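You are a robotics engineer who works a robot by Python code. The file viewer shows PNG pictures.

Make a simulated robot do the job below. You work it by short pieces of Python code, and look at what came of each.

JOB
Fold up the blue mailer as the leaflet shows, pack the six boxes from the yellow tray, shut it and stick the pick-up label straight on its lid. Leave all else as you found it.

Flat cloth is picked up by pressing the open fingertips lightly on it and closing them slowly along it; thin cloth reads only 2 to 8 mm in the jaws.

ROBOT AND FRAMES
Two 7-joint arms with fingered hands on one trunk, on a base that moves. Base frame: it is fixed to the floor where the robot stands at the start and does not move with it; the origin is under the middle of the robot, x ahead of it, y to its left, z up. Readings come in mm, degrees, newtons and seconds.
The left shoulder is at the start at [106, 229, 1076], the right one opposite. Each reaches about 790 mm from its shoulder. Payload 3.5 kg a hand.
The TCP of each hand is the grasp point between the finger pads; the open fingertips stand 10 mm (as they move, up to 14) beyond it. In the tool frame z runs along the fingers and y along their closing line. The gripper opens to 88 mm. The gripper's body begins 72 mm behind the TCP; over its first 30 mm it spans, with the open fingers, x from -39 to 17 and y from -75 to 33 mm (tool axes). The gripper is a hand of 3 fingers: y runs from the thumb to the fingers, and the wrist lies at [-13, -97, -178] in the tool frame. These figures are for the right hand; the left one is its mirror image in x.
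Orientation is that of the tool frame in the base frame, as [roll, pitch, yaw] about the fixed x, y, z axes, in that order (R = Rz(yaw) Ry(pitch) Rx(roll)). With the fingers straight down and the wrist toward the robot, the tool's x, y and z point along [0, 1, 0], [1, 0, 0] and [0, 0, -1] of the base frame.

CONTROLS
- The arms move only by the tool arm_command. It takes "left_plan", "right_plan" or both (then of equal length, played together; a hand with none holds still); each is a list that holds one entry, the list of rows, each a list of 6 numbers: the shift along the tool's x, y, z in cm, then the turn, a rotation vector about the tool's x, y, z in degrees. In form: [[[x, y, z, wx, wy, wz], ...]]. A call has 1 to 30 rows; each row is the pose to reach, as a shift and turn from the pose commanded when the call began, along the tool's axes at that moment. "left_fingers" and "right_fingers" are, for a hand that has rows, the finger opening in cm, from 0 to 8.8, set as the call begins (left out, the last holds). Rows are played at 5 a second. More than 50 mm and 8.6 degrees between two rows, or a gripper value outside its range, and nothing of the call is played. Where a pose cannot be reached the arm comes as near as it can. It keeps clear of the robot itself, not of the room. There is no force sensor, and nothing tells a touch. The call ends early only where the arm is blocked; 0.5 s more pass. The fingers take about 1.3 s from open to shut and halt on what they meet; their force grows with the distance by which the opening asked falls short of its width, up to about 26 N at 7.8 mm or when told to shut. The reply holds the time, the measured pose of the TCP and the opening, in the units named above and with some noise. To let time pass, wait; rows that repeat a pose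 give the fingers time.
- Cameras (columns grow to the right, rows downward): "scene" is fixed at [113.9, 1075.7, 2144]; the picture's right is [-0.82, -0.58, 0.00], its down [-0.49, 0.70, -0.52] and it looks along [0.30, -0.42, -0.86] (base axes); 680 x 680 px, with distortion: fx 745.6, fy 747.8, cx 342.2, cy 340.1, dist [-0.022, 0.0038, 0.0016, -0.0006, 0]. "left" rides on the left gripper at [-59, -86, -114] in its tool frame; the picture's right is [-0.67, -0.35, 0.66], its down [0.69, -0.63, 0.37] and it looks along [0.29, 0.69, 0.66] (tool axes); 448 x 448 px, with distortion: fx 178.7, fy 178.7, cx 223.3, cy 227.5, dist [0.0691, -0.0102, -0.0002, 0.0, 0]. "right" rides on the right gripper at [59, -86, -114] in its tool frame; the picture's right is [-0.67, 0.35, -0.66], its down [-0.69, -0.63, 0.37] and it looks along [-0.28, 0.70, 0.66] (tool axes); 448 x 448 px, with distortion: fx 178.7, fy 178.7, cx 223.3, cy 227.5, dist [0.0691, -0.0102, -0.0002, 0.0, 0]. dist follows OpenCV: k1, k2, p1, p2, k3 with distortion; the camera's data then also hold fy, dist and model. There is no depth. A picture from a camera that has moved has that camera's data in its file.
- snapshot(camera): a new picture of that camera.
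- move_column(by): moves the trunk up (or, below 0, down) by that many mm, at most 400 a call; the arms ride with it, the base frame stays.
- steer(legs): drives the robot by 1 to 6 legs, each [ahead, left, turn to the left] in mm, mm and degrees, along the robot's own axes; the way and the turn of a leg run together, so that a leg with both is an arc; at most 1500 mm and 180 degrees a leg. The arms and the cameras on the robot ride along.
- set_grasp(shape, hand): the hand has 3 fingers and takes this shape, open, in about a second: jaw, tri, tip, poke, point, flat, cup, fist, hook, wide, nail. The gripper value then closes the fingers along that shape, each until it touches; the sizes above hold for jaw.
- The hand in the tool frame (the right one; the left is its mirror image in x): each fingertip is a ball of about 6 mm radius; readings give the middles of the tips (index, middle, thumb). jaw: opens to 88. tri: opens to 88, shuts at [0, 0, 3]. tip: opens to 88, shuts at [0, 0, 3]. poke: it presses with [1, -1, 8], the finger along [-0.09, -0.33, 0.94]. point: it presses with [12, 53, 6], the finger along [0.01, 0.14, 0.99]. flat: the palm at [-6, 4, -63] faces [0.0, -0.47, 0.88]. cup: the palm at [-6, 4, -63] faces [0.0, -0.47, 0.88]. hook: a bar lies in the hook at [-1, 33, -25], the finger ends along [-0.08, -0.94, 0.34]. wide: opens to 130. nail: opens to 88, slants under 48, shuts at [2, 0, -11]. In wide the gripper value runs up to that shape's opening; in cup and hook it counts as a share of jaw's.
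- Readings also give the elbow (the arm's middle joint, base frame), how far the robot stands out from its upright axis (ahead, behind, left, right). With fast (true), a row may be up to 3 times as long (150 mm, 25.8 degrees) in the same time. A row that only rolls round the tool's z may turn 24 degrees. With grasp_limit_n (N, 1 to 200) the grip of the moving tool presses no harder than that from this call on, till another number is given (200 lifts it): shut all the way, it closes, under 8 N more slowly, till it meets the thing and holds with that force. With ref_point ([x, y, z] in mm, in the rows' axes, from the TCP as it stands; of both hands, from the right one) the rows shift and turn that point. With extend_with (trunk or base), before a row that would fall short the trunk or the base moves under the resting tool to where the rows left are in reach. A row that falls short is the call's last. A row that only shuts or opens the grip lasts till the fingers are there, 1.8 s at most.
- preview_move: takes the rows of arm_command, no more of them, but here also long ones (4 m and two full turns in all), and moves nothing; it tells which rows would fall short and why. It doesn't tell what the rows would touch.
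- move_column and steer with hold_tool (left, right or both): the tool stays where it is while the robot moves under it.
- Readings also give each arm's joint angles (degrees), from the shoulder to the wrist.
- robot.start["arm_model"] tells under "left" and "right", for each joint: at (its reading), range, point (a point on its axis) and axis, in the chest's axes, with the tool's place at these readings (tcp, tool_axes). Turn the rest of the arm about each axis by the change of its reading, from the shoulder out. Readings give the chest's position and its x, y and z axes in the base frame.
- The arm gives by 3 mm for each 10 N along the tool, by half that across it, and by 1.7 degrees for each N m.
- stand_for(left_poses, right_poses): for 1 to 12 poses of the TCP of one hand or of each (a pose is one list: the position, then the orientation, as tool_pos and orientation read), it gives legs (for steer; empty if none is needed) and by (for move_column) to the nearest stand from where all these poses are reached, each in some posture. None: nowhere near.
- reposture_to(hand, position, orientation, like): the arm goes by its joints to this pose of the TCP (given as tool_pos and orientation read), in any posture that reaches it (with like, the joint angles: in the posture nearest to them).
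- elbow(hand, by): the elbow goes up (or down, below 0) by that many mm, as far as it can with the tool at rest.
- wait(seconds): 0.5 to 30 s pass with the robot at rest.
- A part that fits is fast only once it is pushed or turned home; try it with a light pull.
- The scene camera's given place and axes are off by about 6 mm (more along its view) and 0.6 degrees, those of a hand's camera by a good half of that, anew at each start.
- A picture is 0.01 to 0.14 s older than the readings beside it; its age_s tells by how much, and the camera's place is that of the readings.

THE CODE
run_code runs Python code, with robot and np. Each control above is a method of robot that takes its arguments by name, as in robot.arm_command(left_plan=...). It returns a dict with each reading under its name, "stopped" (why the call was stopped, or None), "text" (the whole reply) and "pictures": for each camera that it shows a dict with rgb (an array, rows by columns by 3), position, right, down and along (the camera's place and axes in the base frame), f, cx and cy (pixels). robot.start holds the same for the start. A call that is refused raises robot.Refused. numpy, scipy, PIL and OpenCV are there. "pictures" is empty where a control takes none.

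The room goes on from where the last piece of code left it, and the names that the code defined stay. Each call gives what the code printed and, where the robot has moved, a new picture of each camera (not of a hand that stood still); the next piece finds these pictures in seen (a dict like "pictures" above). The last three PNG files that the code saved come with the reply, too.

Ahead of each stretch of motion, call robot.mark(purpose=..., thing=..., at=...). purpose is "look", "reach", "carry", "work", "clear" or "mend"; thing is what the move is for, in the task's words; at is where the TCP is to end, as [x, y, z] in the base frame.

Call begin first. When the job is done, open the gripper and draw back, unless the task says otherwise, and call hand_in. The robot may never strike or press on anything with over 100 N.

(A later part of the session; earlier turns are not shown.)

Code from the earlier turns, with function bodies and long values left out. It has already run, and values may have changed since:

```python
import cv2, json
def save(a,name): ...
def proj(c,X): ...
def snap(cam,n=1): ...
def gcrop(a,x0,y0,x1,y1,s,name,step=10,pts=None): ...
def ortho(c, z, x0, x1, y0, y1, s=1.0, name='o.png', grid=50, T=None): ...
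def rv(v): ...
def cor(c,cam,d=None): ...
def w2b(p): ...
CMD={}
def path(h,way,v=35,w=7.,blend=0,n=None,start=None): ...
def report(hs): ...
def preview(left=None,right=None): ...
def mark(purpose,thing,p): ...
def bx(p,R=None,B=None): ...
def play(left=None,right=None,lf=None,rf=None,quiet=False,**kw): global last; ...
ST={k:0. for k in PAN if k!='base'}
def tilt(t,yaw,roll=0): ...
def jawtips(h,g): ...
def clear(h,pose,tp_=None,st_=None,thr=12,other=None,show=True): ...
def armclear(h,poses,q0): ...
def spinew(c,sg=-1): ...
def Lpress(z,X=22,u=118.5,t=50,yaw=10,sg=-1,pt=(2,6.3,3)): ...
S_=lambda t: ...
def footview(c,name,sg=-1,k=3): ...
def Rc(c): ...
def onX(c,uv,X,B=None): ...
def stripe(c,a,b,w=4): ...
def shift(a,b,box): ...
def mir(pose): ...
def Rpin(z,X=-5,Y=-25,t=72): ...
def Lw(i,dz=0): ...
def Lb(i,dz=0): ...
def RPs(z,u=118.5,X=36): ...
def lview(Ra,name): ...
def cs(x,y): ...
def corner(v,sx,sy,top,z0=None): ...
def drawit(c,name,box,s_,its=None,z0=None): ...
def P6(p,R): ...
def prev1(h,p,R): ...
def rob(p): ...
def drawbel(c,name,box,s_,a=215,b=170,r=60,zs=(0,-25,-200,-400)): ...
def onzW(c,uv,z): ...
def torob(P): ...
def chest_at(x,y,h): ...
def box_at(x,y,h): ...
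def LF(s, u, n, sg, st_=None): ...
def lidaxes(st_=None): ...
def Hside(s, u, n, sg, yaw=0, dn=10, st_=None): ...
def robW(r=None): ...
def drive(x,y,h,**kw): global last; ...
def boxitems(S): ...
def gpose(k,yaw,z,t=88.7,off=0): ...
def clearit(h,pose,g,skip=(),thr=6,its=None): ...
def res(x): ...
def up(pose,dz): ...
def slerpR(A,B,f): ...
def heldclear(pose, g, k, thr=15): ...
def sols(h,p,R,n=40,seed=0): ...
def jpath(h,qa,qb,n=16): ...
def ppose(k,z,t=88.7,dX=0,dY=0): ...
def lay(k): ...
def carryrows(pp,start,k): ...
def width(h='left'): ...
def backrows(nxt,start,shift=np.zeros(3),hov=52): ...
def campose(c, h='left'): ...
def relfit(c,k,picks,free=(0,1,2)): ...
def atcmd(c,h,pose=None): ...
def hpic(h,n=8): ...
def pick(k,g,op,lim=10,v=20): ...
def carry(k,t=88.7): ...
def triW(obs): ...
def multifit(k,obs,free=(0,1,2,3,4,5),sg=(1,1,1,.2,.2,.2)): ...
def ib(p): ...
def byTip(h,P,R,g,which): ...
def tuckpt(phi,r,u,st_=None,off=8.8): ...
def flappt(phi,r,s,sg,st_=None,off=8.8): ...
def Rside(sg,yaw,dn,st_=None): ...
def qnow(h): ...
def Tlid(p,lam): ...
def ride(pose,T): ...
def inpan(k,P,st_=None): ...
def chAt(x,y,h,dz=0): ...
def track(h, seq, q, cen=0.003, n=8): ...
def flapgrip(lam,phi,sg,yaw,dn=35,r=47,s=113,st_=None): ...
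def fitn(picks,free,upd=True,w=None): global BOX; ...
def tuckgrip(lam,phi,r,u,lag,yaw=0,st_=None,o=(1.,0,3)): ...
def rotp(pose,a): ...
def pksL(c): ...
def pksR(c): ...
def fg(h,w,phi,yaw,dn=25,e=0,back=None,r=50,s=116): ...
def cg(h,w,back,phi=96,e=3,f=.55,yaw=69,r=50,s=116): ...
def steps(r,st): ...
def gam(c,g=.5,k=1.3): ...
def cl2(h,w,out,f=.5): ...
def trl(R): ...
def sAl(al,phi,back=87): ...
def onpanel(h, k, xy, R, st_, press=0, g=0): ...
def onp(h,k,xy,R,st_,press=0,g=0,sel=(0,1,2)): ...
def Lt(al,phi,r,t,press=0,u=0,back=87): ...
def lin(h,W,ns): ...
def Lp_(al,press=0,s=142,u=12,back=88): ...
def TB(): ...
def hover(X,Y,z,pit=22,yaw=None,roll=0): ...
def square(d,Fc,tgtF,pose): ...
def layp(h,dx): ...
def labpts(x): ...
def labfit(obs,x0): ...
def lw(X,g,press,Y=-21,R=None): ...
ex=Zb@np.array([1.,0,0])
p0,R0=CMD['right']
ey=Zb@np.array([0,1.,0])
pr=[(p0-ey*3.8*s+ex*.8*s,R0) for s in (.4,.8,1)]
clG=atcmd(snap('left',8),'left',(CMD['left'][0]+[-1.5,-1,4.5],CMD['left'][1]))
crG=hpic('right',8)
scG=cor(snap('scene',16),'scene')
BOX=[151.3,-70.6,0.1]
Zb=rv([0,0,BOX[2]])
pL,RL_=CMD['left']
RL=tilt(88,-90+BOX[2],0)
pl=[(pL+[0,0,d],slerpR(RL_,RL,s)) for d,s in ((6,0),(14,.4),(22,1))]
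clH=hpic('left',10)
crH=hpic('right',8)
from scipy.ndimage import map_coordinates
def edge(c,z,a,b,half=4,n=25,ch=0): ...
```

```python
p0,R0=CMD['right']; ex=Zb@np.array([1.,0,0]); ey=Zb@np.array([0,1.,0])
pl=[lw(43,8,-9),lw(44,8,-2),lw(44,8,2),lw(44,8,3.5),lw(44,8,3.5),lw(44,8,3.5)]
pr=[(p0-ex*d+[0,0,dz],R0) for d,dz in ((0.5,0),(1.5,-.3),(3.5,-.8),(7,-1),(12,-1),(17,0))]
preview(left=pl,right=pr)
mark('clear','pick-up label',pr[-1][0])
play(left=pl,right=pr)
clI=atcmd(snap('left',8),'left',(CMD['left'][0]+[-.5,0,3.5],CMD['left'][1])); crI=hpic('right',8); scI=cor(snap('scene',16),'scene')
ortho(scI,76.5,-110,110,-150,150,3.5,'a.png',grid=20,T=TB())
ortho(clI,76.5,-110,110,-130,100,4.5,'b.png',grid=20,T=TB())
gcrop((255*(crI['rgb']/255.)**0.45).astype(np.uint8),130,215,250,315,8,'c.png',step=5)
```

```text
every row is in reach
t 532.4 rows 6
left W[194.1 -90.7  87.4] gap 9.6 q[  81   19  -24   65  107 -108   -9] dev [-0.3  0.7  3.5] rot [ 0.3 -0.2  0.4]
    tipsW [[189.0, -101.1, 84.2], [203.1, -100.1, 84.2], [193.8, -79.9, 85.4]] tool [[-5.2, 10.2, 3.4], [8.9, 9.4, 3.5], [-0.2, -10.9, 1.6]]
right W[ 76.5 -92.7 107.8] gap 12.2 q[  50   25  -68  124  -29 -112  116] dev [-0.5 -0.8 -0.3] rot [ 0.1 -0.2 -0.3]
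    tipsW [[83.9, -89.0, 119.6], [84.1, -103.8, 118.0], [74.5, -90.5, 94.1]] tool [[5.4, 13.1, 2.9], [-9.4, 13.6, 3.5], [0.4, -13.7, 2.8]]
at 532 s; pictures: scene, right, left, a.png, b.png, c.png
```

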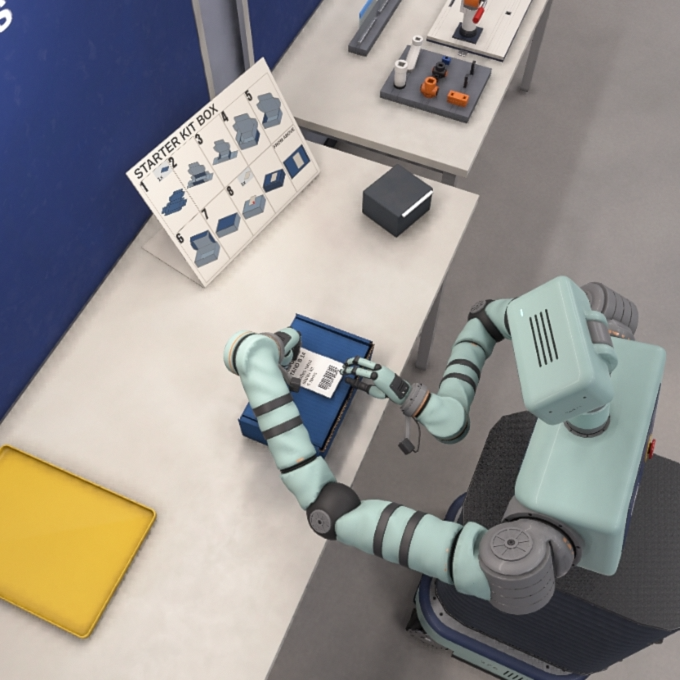

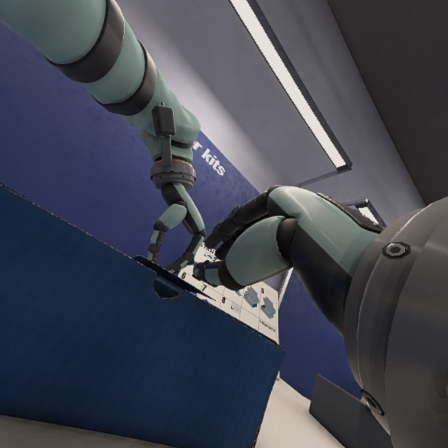

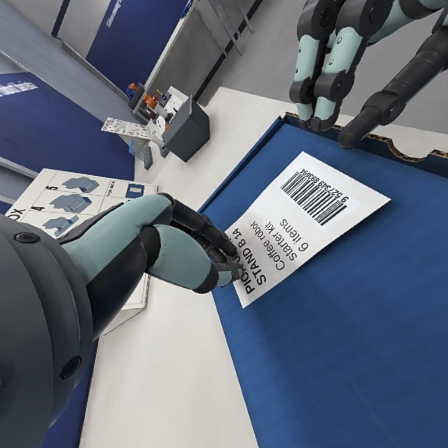

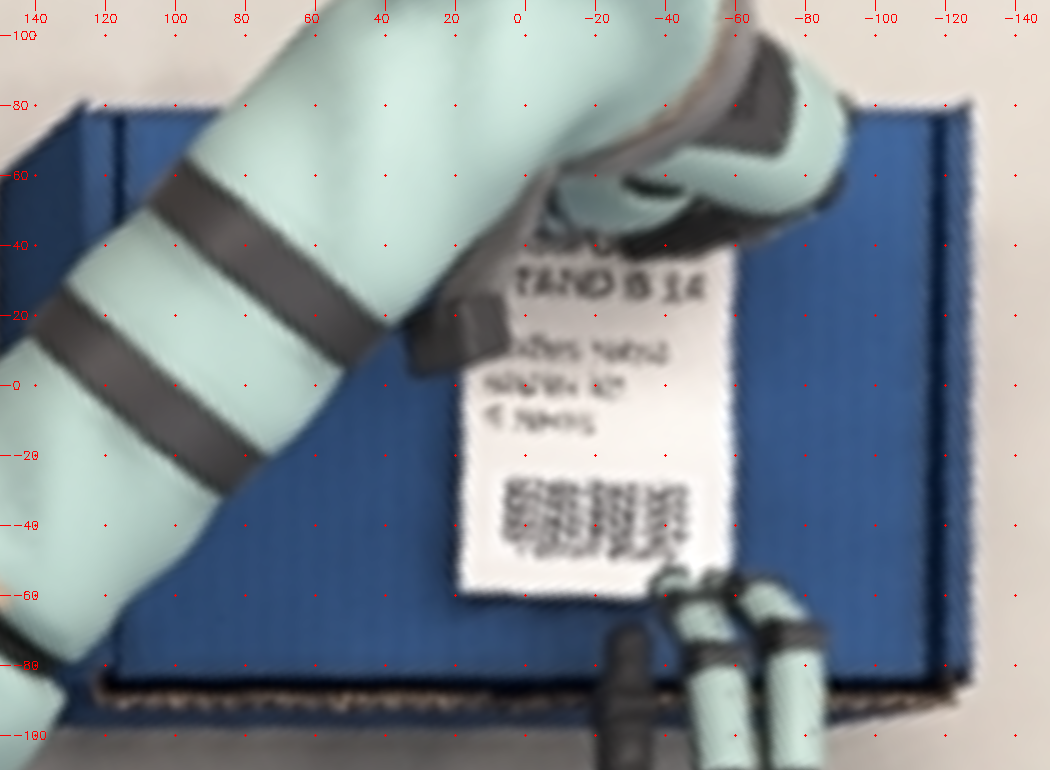

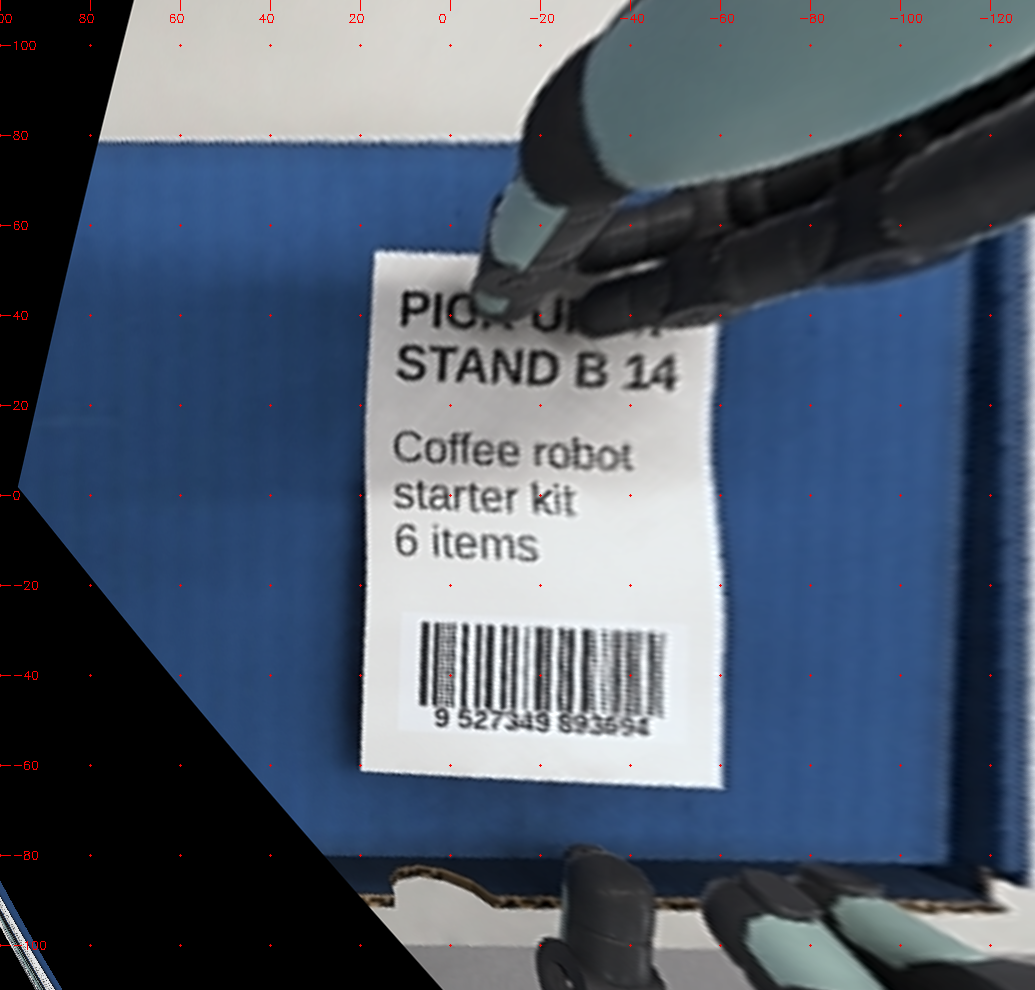

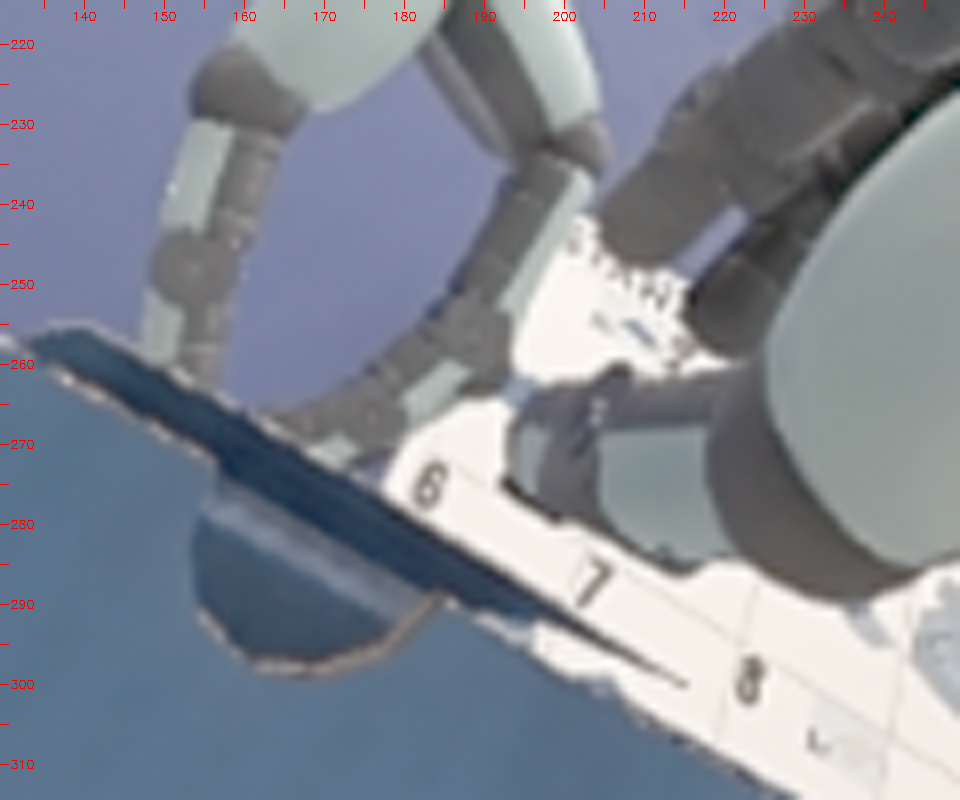

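```python
Rb=tilt(58,14,0); tb=jawtips('right',15)@Rb.T
def rbr(press,X=-15,Y=-98): return bx([X,Y,76.8+X*.015+7.3-press])-tb[2]+[1,2.5,0],Rb
pr=path('right',[(bx([-66,-58,122]),tilt(34,4,4)),up(rbr(0),20),rbr(-6)],v=16,w=5,blend=15)+[rbr(-1),rbr(3),rbr(5)]
print(len(pr)); preview(right=pr)
for p in pr[::2]: clear('right',p,15,other=('left',CMD['left']),thr=8)
for X,g in ((44,8),(0,8),(-25,8),(-52,8),(-52,44),(-20,44),(10,44),(44,44)):
    print(X,g,end=''); clear('right',pr[-1],15,other=('left',lw(X,g,3),jawtips('left',g)),thr=-5)
print(armclear('right',pr,qnow('right')))
```

```text
14
every row is in reach
    
    
    
    
    idx-OTHER idx 32
    thbT-lid 7, idx-OTHER idx 27
    thbT-lid -2, thb-lid -0, idx-OTHER idx 26
44 8    idx-OTHER idx 26
0 8    idx-OTHER mid 18
-25 8    idx-OTHER mid 27
-52 8    thb-OTHER idx 32
-52 44    thb-OTHER idx 22
-20 44    idx-OTHER mid 16
10 44    idx-OTHER idx 8
44 44    idx-OTHER idx 20
[123, 134, 147, 156, 159, 149, 136, 124, 113, 111, 111, 111, 111, 111]
at 532 s; pictures: scene
```

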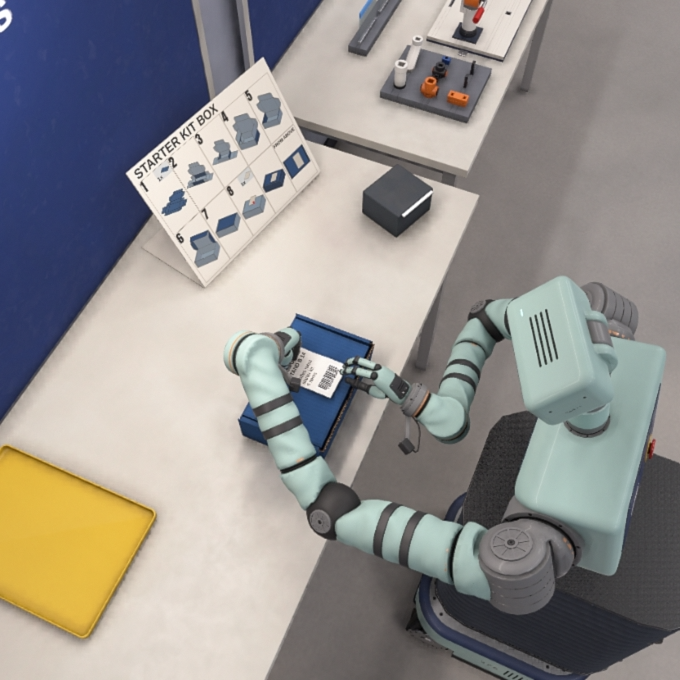

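```python
Rb=tilt(58,3,0); tb=jawtips('right',15)@Rb.T
def rbr(press,X=-15,Y=-102): return bx([X,Y,76.8+X*.015+7.3-press])-tb[2]+[1,2.5,0],Rb
pr=path('right',[(bx([-66,-60,122]),tilt(34,-1,4)),up(rbr(0),20),rbr(-6)],v=16,w=5,blend=15)+[rbr(-1),rbr(3),rbr(5)]
preview(right=pr)
for X,g in ((0,8),(-52,44),(-20,44),(10,44)):
    print(X,g,end=''); clear('right',pr[-1],15,other=('left',lw(X,g,3),jawtips('left',g)),thr=-5)
mark('reach','blue mailer',pr[-1][0])
play(right=pr)
pl=[lw(X,8,3.5+(44-X)*.012,Y=-21+(44-X)*.03) for X in (41,35,27,18,9,0,-9,-18,-27,-36,-43,-47,-48)]
preview(left=pl)
mark('work','pick-up label',pl[-1][0])
play(left=pl); report(['right'])
clJ=atcmd(snap('left',8),'left',(CMD['left'][0]+[0,0,3],CMD['left'][1])); crJ=hpic('right',8); scJ=cor(snap('scene',16),'scene')
ortho(scJ,76.5,-110,110,-150,150,3.5,'a.png',grid=20,T=TB())
ortho(crJ,76.5,-110,110,-130,100,4.5,'b.png',grid=20,T=TB())
```

```text
every row is in reach
0 8    idx-OTHER mid 27
-52 44    thb-OTHER idx 18
-20 44    idx-OTHER mid 24
10 44    idx-OTHER idx 17
t 535.5 rows 13
right W[ 146.  -171.1   91. ] gap 14.4 q[  51   36  -36  128   30 -105   88] dev [-2.1 -1.5  3.1] rot [ 0.1 -0.2 -0.1]
    tipsW [[158.4, -165.1, 95.5], [159.9, -179.8, 95.2], [138.3, -170.9, 82.9]] tool [[5.4, 13.1, 2.9], [-9.4, 13.6, 3.5], [0.6, -10.8, 2.7]]
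every row is in reach
t 538.6 rows 13
left W[103.1 -89.3  85.4] gap 8.8 q[  71   24  -28   94  109 -109   10] dev [ 0.7 -0.5  3.9] rot [ 0.2 -0.1  0.3]
    tipsW [[98.0, -99.7, 82.3], [112.0, -98.8, 82.2], [104.7, -78.5, 83.5]] tool [[-5.2, 10.2, 3.4], [8.9, 9.4, 3.5], [1.7, -10.9, 1.5]]
right W[ 146.3 -172.    92.9] gap 15.0 q[  51   36  -36  128   30 -105   88] dev [-1.8 -2.4  5. ] rot [ 0.1 -0.4 -0.2]
    tipsW [[158.6, -165.9, 97.4], [160.1, -180.7, 97.2], [137.3, -172.0, 83.6]] tool [[5.4, 13.1, 2.9], [-9.4, 13.6, 3.5], [0.4, -12.5, 3.0]]
at 539 s; pictures: scene, right, left, a.png, b.png
```

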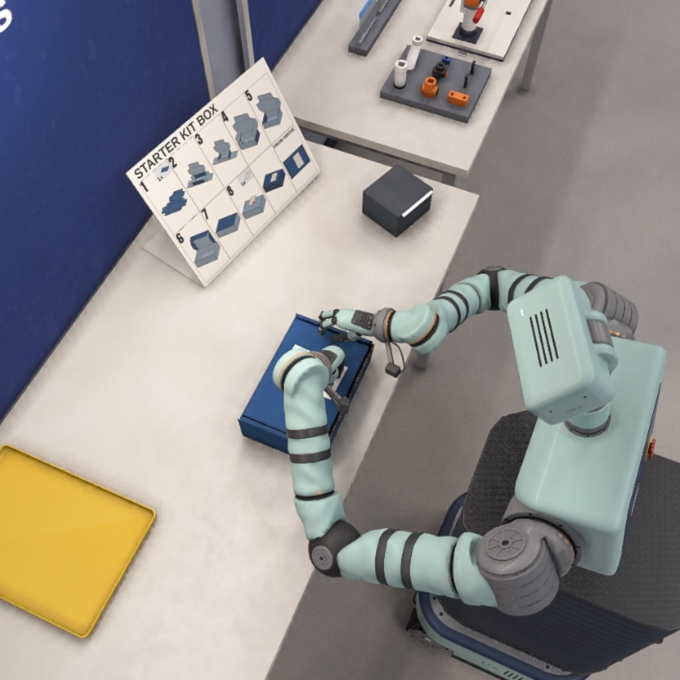

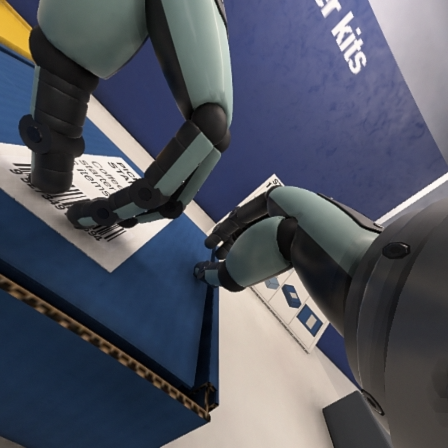

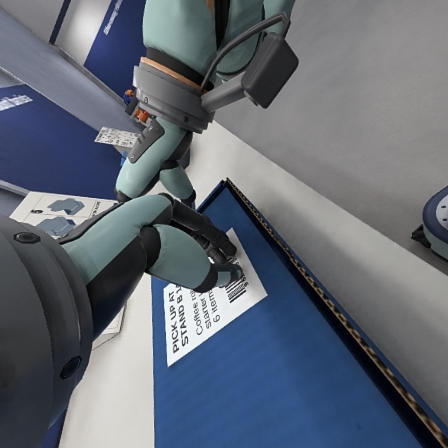

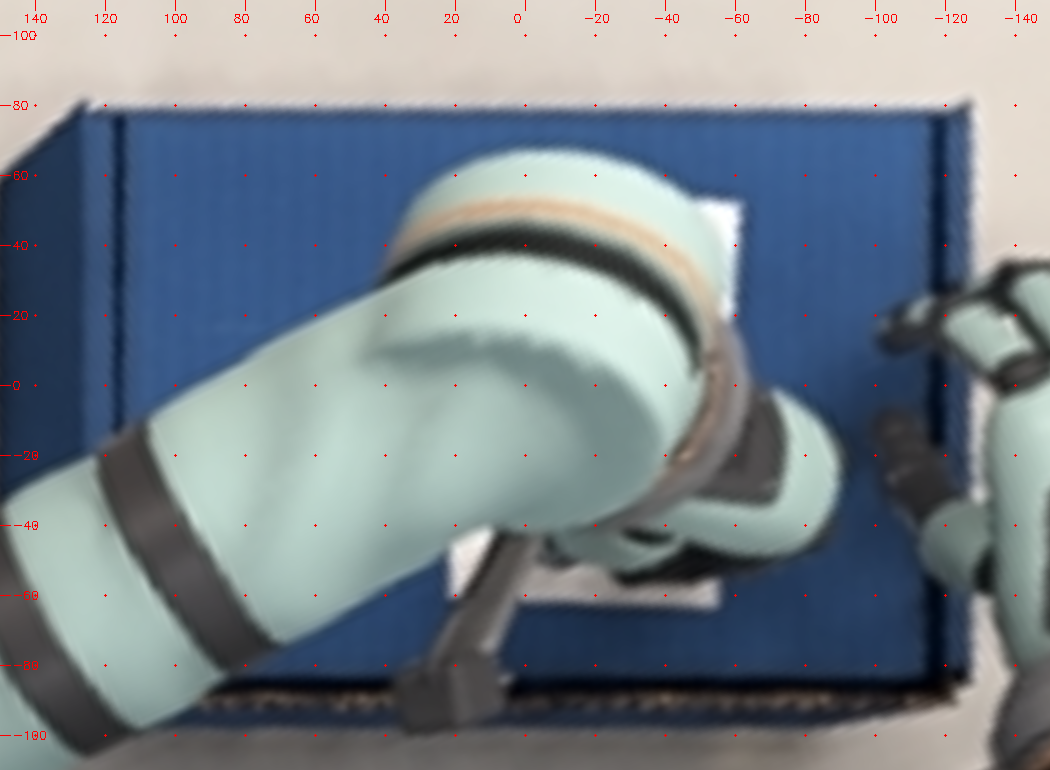

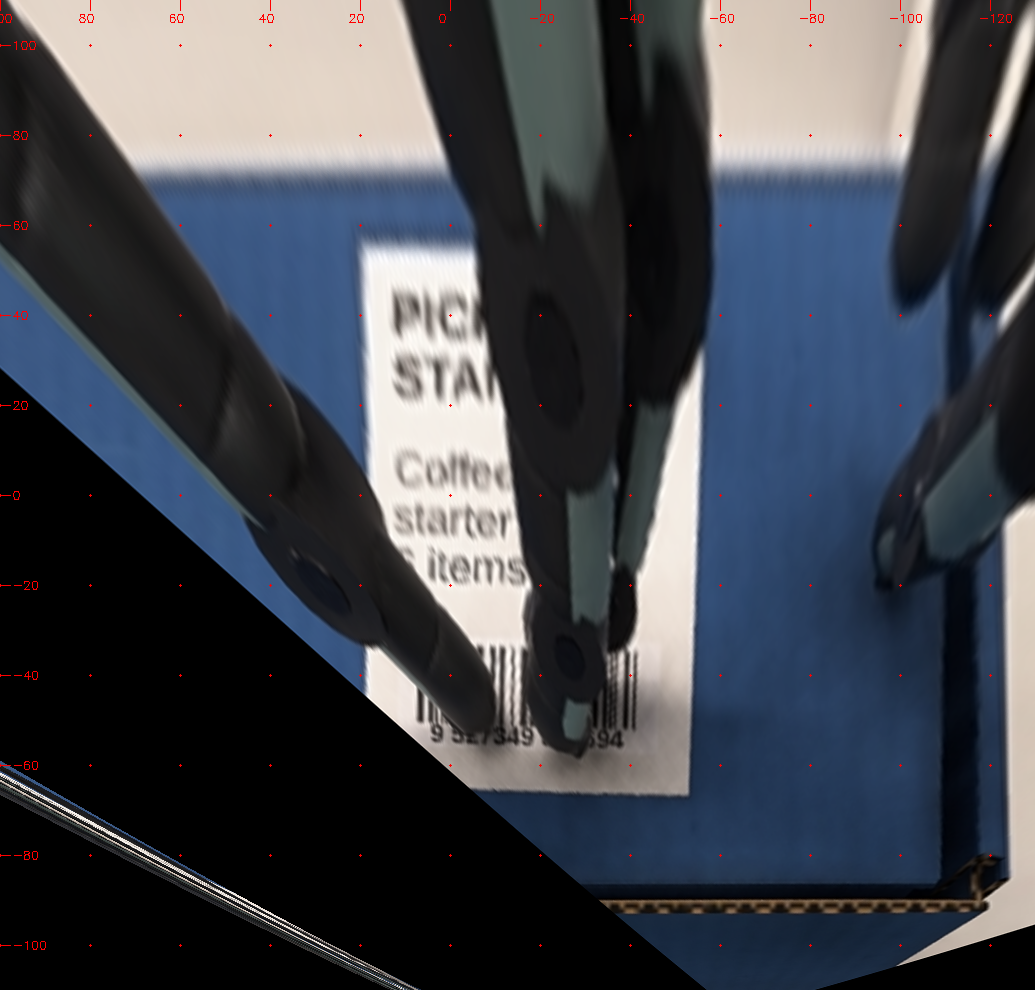

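```python
yc=lambda X:-21+(44-X)*.03
pl=[lw(-49,44,p,Y=yc(-49)) for p in (1,1,2.5,4.5)]+[lw(X,44,4.2+(44-X)*.012,Y=yc(X)) for X in (-45,-37,-27,-17,-7,3,13,23,32,39,42)]
preview(left=pl)
mark('work','pick-up label',pl[-1][0])
play(left=pl,lf=44); report(['right'])
clK=atcmd(snap('left',8),'left',(CMD['left'][0]+[0,0,3.5],CMD['left'][1])); crK=hpic('right',8)
ortho(clK,76.5,-110,110,-130,100,4.5,'a.png',grid=20,T=TB())
gcrop((255*(crK['rgb']/255.)**0.7).astype(np.uint8),0,100,240,330,4,'b.png')
```

```text
every row is in reach
t 542.1 rows 15
left W[191.  -92.8  86.8] gap 42.0 q[  81   19  -25   65  108 -107   -8] dev [-1.3 -1.4  3.3] rot [0.3 0.  0.5]
    tipsW [[185.9, -121.5, 85.2], [200.8, -119.5, 84.5], [191.2, -66.5, 84.1]] tool [[-5.4, 28.6, 2.4], [9.5, 26.8, 3.0], [0.5, -26.3, 1.9]]
right W[ 146.3 -174.8   92.8] gap 12.6 q[  51   36  -36  128   30 -105   88] dev [-1.8 -5.2  4.9] rot [-0.1 -0.4 -0.2]
    tipsW [[158.6, -168.8, 97.3], [160.1, -183.5, 97.1], [135.7, -175.0, 81.9]] tool [[5.4, 13.1, 2.9], [-9.4, 13.6, 3.5], [0.4, -14.7, 3.5]]
at 542 s; pictures: scene, left, a.png, b.png
```

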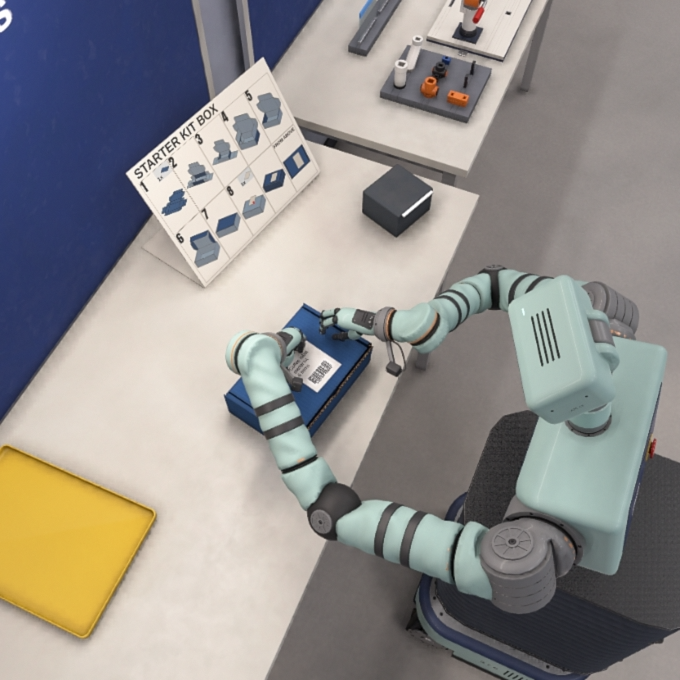

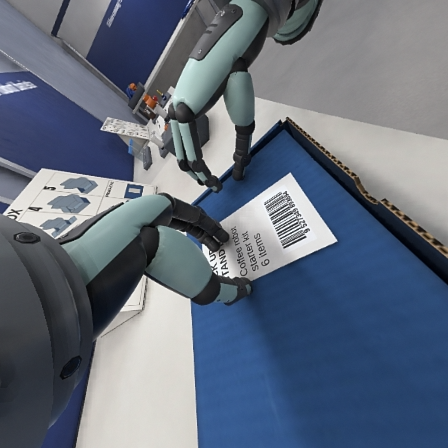

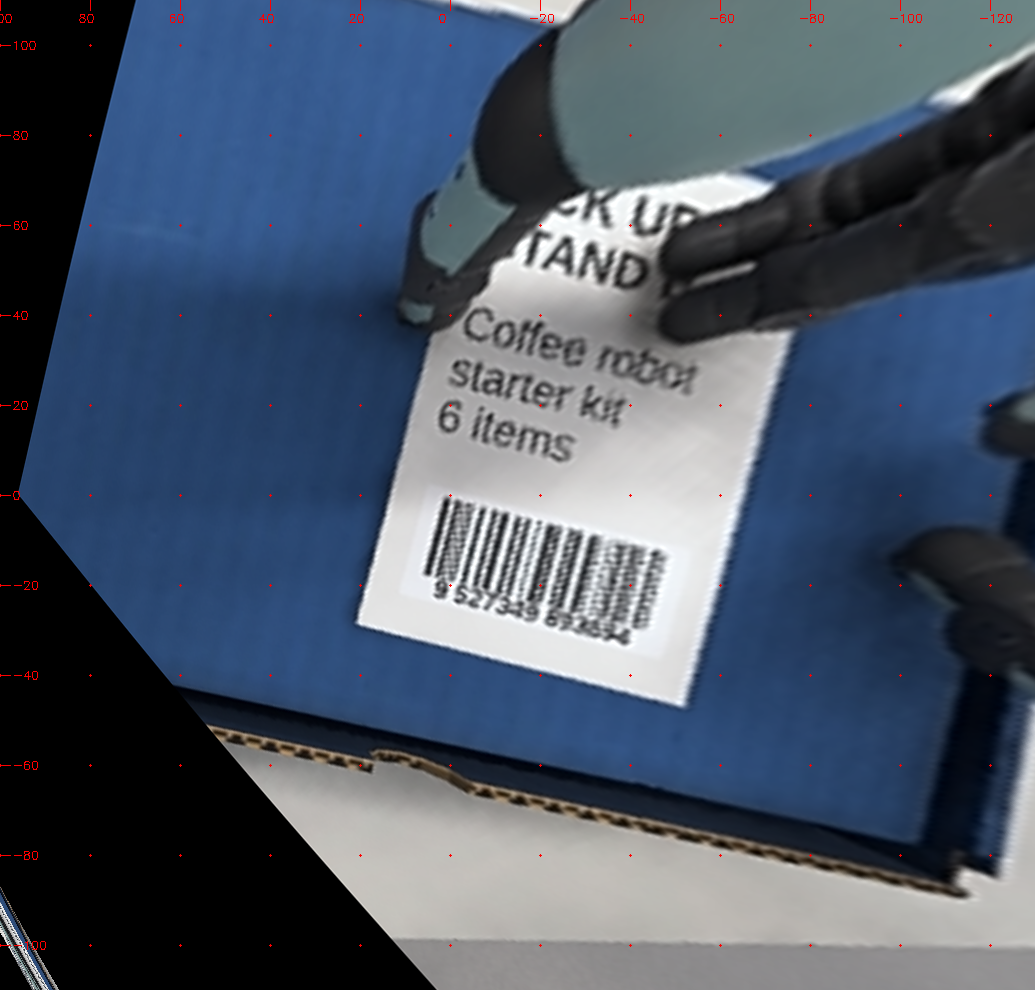

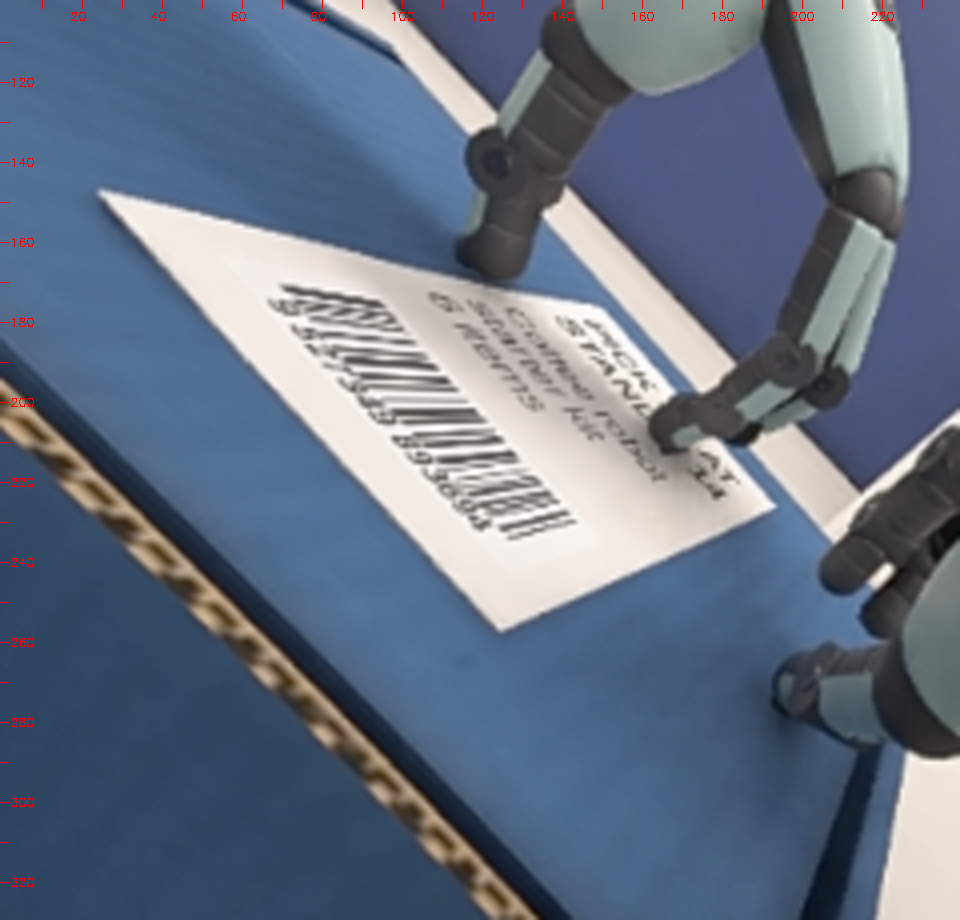

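```python
pL,RL_=CMD['left']; pR,RR_=CMD['right']
eL=(np.array([150,120,195.]),tilt(66,-48,0)); eR=(np.array([135,-295,195.]),tilt(50,-15,0))
pl=[(pL+[0,0,10],RL_)]+path('left',[(pL+[0,5,55],RL_),eL],v=30,w=6,blend=30,start=(pL+[0,0,10],RL_))
pr=[(pR+[0,0,12],RR_)]+path('right',[(pR+[0,-5,62],RR_),eR],v=30,w=6,blend=30,start=(pR+[0,0,12],RR_),n=len(pl)-1)
print(len(pl),len(pr)); preview(left=pl,right=pr)
ST['x'],ST['y'],ST['th']=176,-78,-11.5
for i,(a,b) in enumerate(zip(pl,pr)):
    g=min(80,15+14*(i+1)); clear('right',b,g,other=('left',a,jawtips('left',min(80,44+14*(i+1)))),thr=6)
```

```text
12 12
every row is in reach
    thbT-lid 5, idx-OTHER idx 19
    idx-OTHER idx 17
    idx-OTHER idx 20
at 542 s; pictures: scene
```

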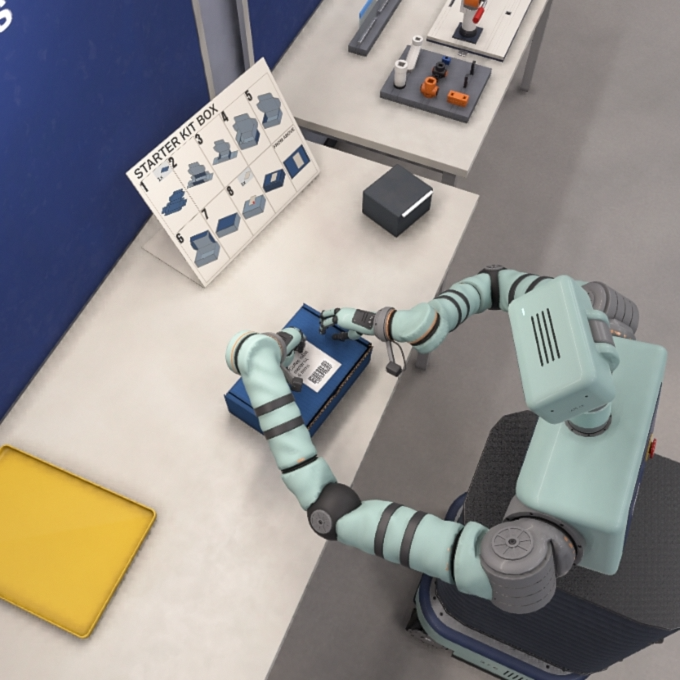

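```python
mark('clear','blue mailer',eL[0])
play(left=pl,right=pr,lf=60,rf=55)
sc=cor(snap('scene',30),'scene'); cl=hpic('left',12); cr=hpic('right',12)
BOX=[176,-78,-11.5]
ortho(sc,76,-120,120,-160,160,3.3,'a.png',grid=20,T=TB())
save(cv2.resize(cl['rgb'],None,fx=2.2,fy=2.2,interpolation=cv2.INTER_CUBIC),'b.png')
save(cv2.resize(cr['rgb'],None,fx=2.2,fy=2.2,interpolation=cv2.INTER_CUBIC),'c.png')
```

```text
t 545.7 rows 12
left W[148.7 118.2 197.7] gap 61.4 q[ 52  47   4 114 102 -96  26] dev [-1.3 -1.8  2.7] rot [ 0.2 -0.1  0.3]
    tipsW [[166.9, 90.0, 208.8], [178.1, 98.6, 209.5], [126.9, 142.5, 179.7]] tool [[-5.6, 34.8, 3.2], [8.5, 36.1, 3.1], [0.1, -37.1, 3.2]]
right W[ 133.9 -297.   194.8] gap 55.3 q[  50   40  -16  138   41 -128   92] dev [-1.1 -2.  -0.2] rot [ 0.1  0.1 -0.1]
    tipsW [[162.5, -299.5, 212.6], [158.0, -314.4, 212.6], [110.7, -290.3, 169.8]] tool [[5.1, 33.1, 4.4], [-10.5, 32.8, 4.1], [0.4, -34.6, 3.6]]
at 546 s; pictures: scene, right, left, a.png, b.png, c.png
```

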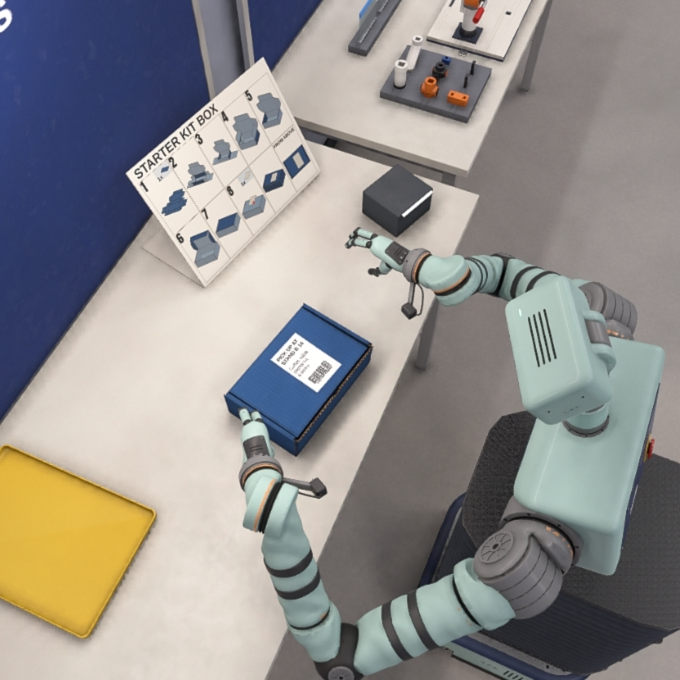

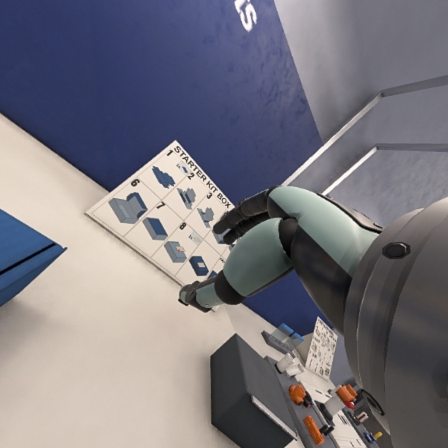

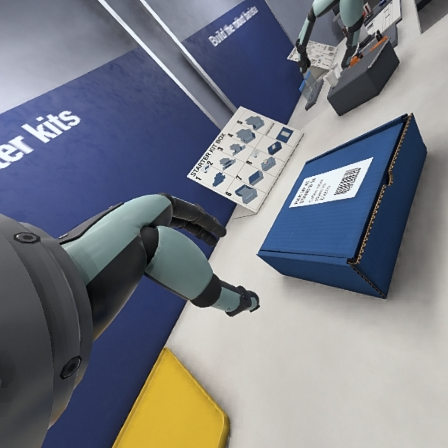

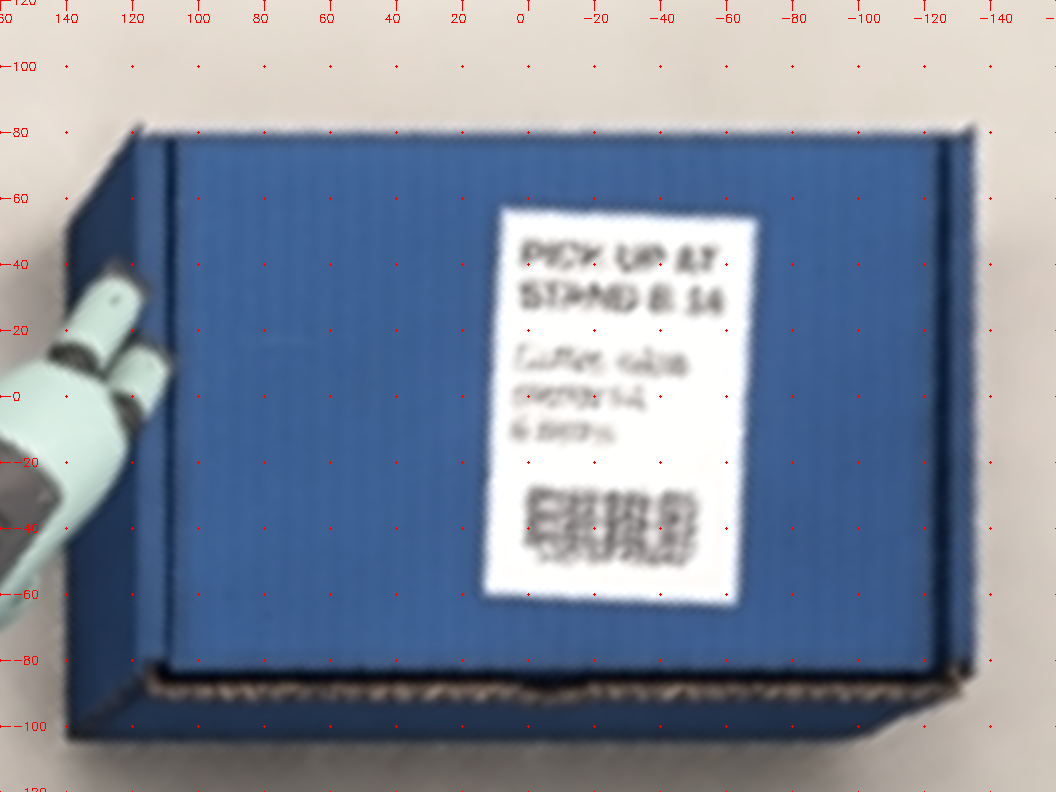

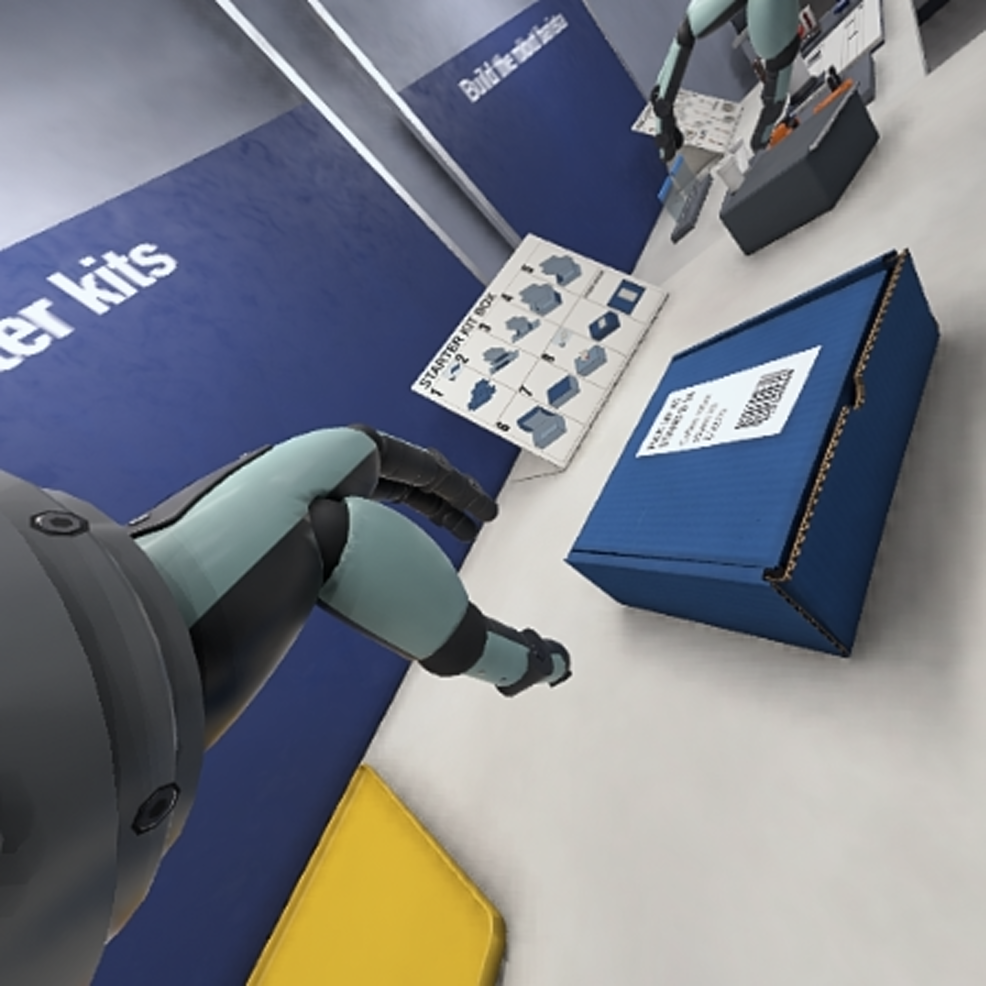

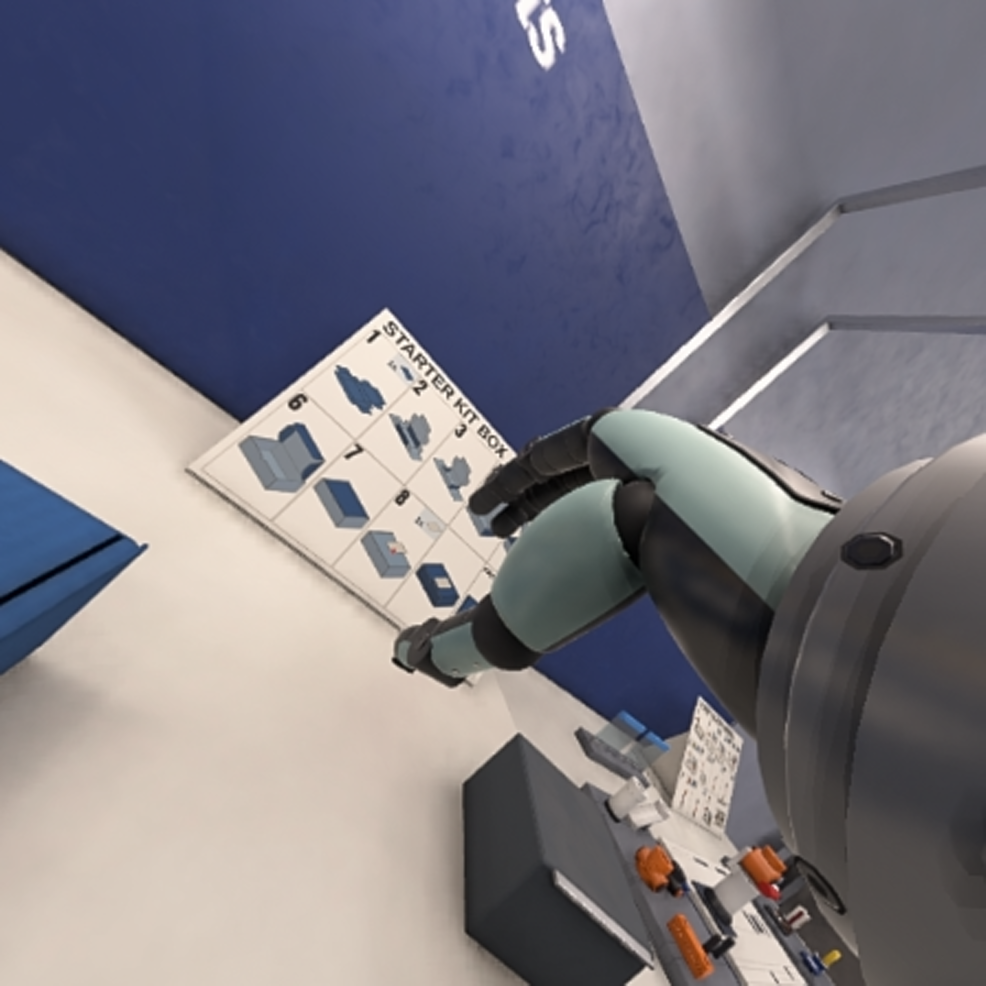

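```python
BOX=[174.3,-86.5,-11.6]
for nm,a,b in (('lid back',(79,105),(79,-105)),('lid left',(70,115),(-75,115)),('lab far',(56,12),(54,-56)),('lab near',(-60,18),(-63,-51)),('lab left',(52,17),(-56,21)),('lab right',(50,-61),(-58,-56))):
    ang,m,r=edge(sc,76,a,b,half=4 if nm!='lid left' else 2.5); t=np.array(b)-np.array(a); base=np.degrees(np.arctan2(t[1],t[0])); print(nm,round(((base+ang)+45)%90-45,2),m,r)
s0=robot.start['pictures']['scene']['rgb']
save(np.hstack([s0,sc['rgb']]),'a.png')
gcrop((255*(cl['rgb']/255.)**0.6).astype(np.uint8),245,100,440,310,5,'b.png')
```

```text
lid back 0.05 [79.8  0. ] 0.4
lid left -0.22 [ -2.5 115.7] 1.5
lab far -2.01 [ 55. -22.] 0.26
lab near -2.24 [-61.5 -16.5] 0.29
lab left -2.48 [-2.  19.6] 0.39
lab right -2.83 [ -3.9 -57.1] 0.48
at 546 s; pictures: a.png, b.png
```

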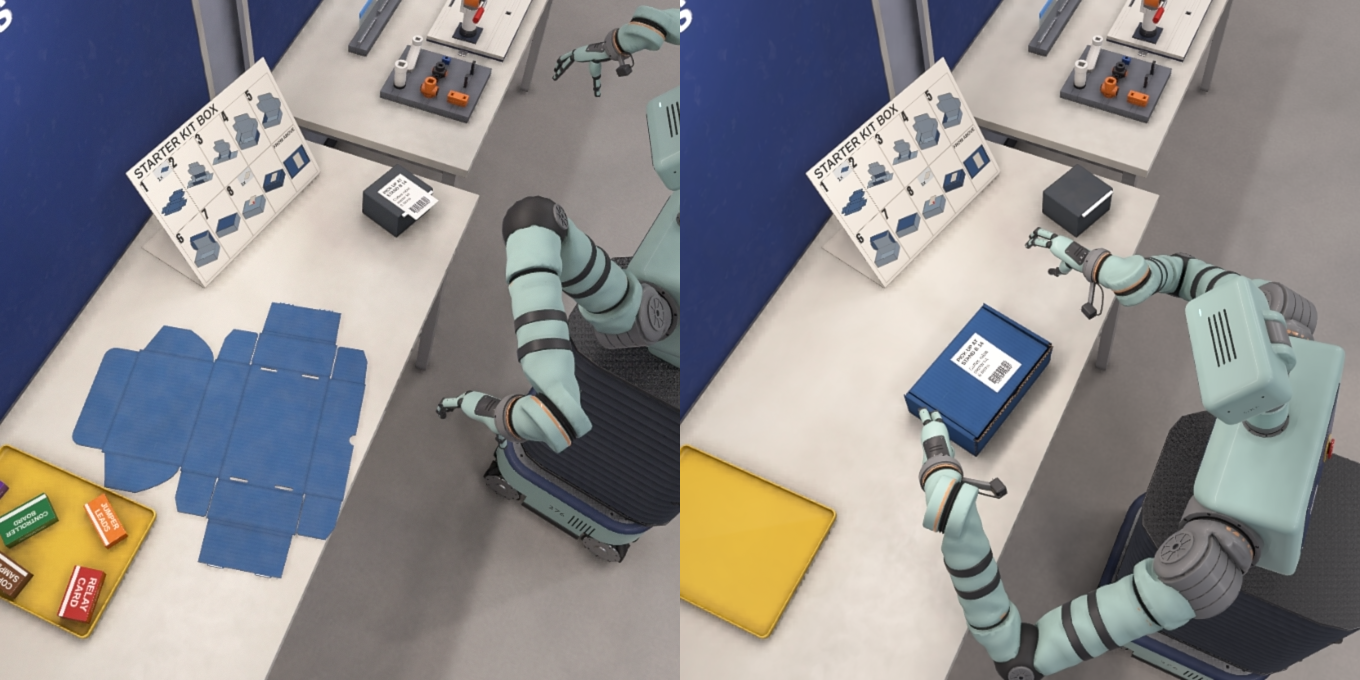

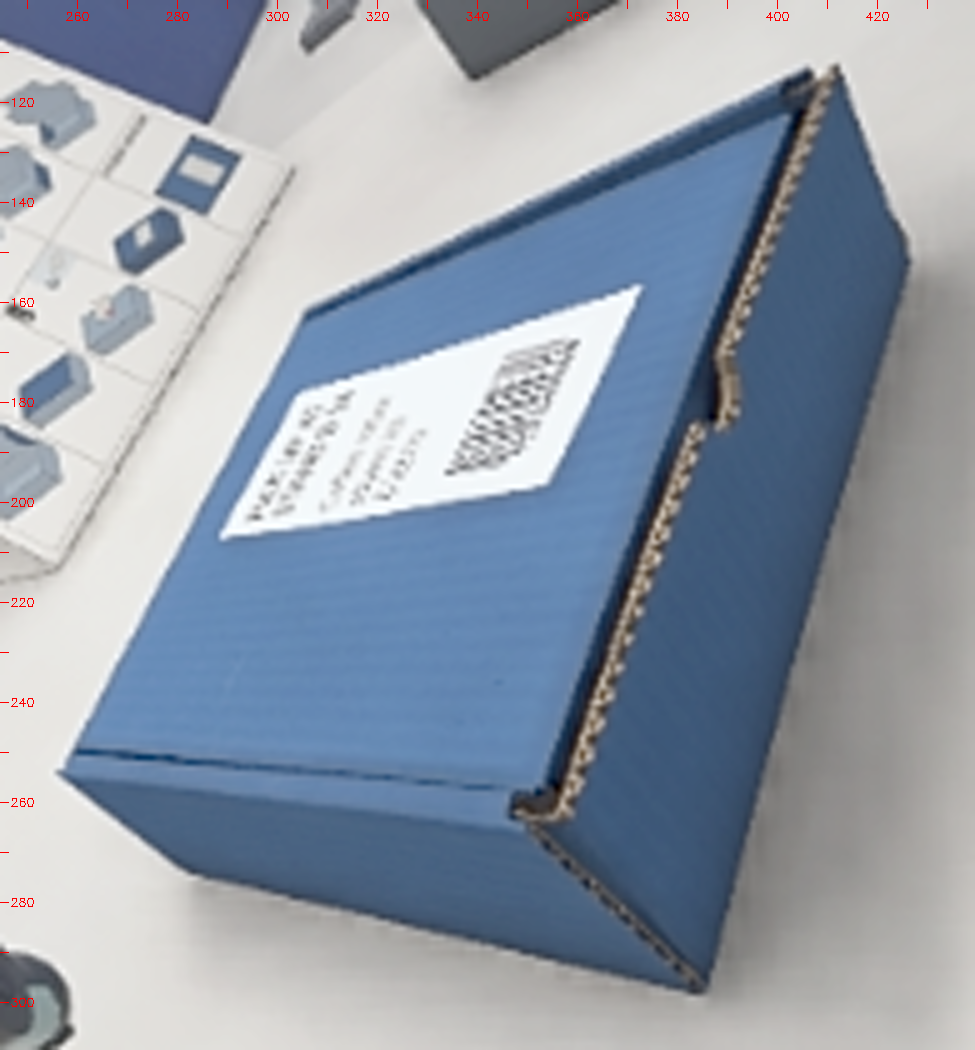

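Request:
hand_in()

```text
Handed in.
```

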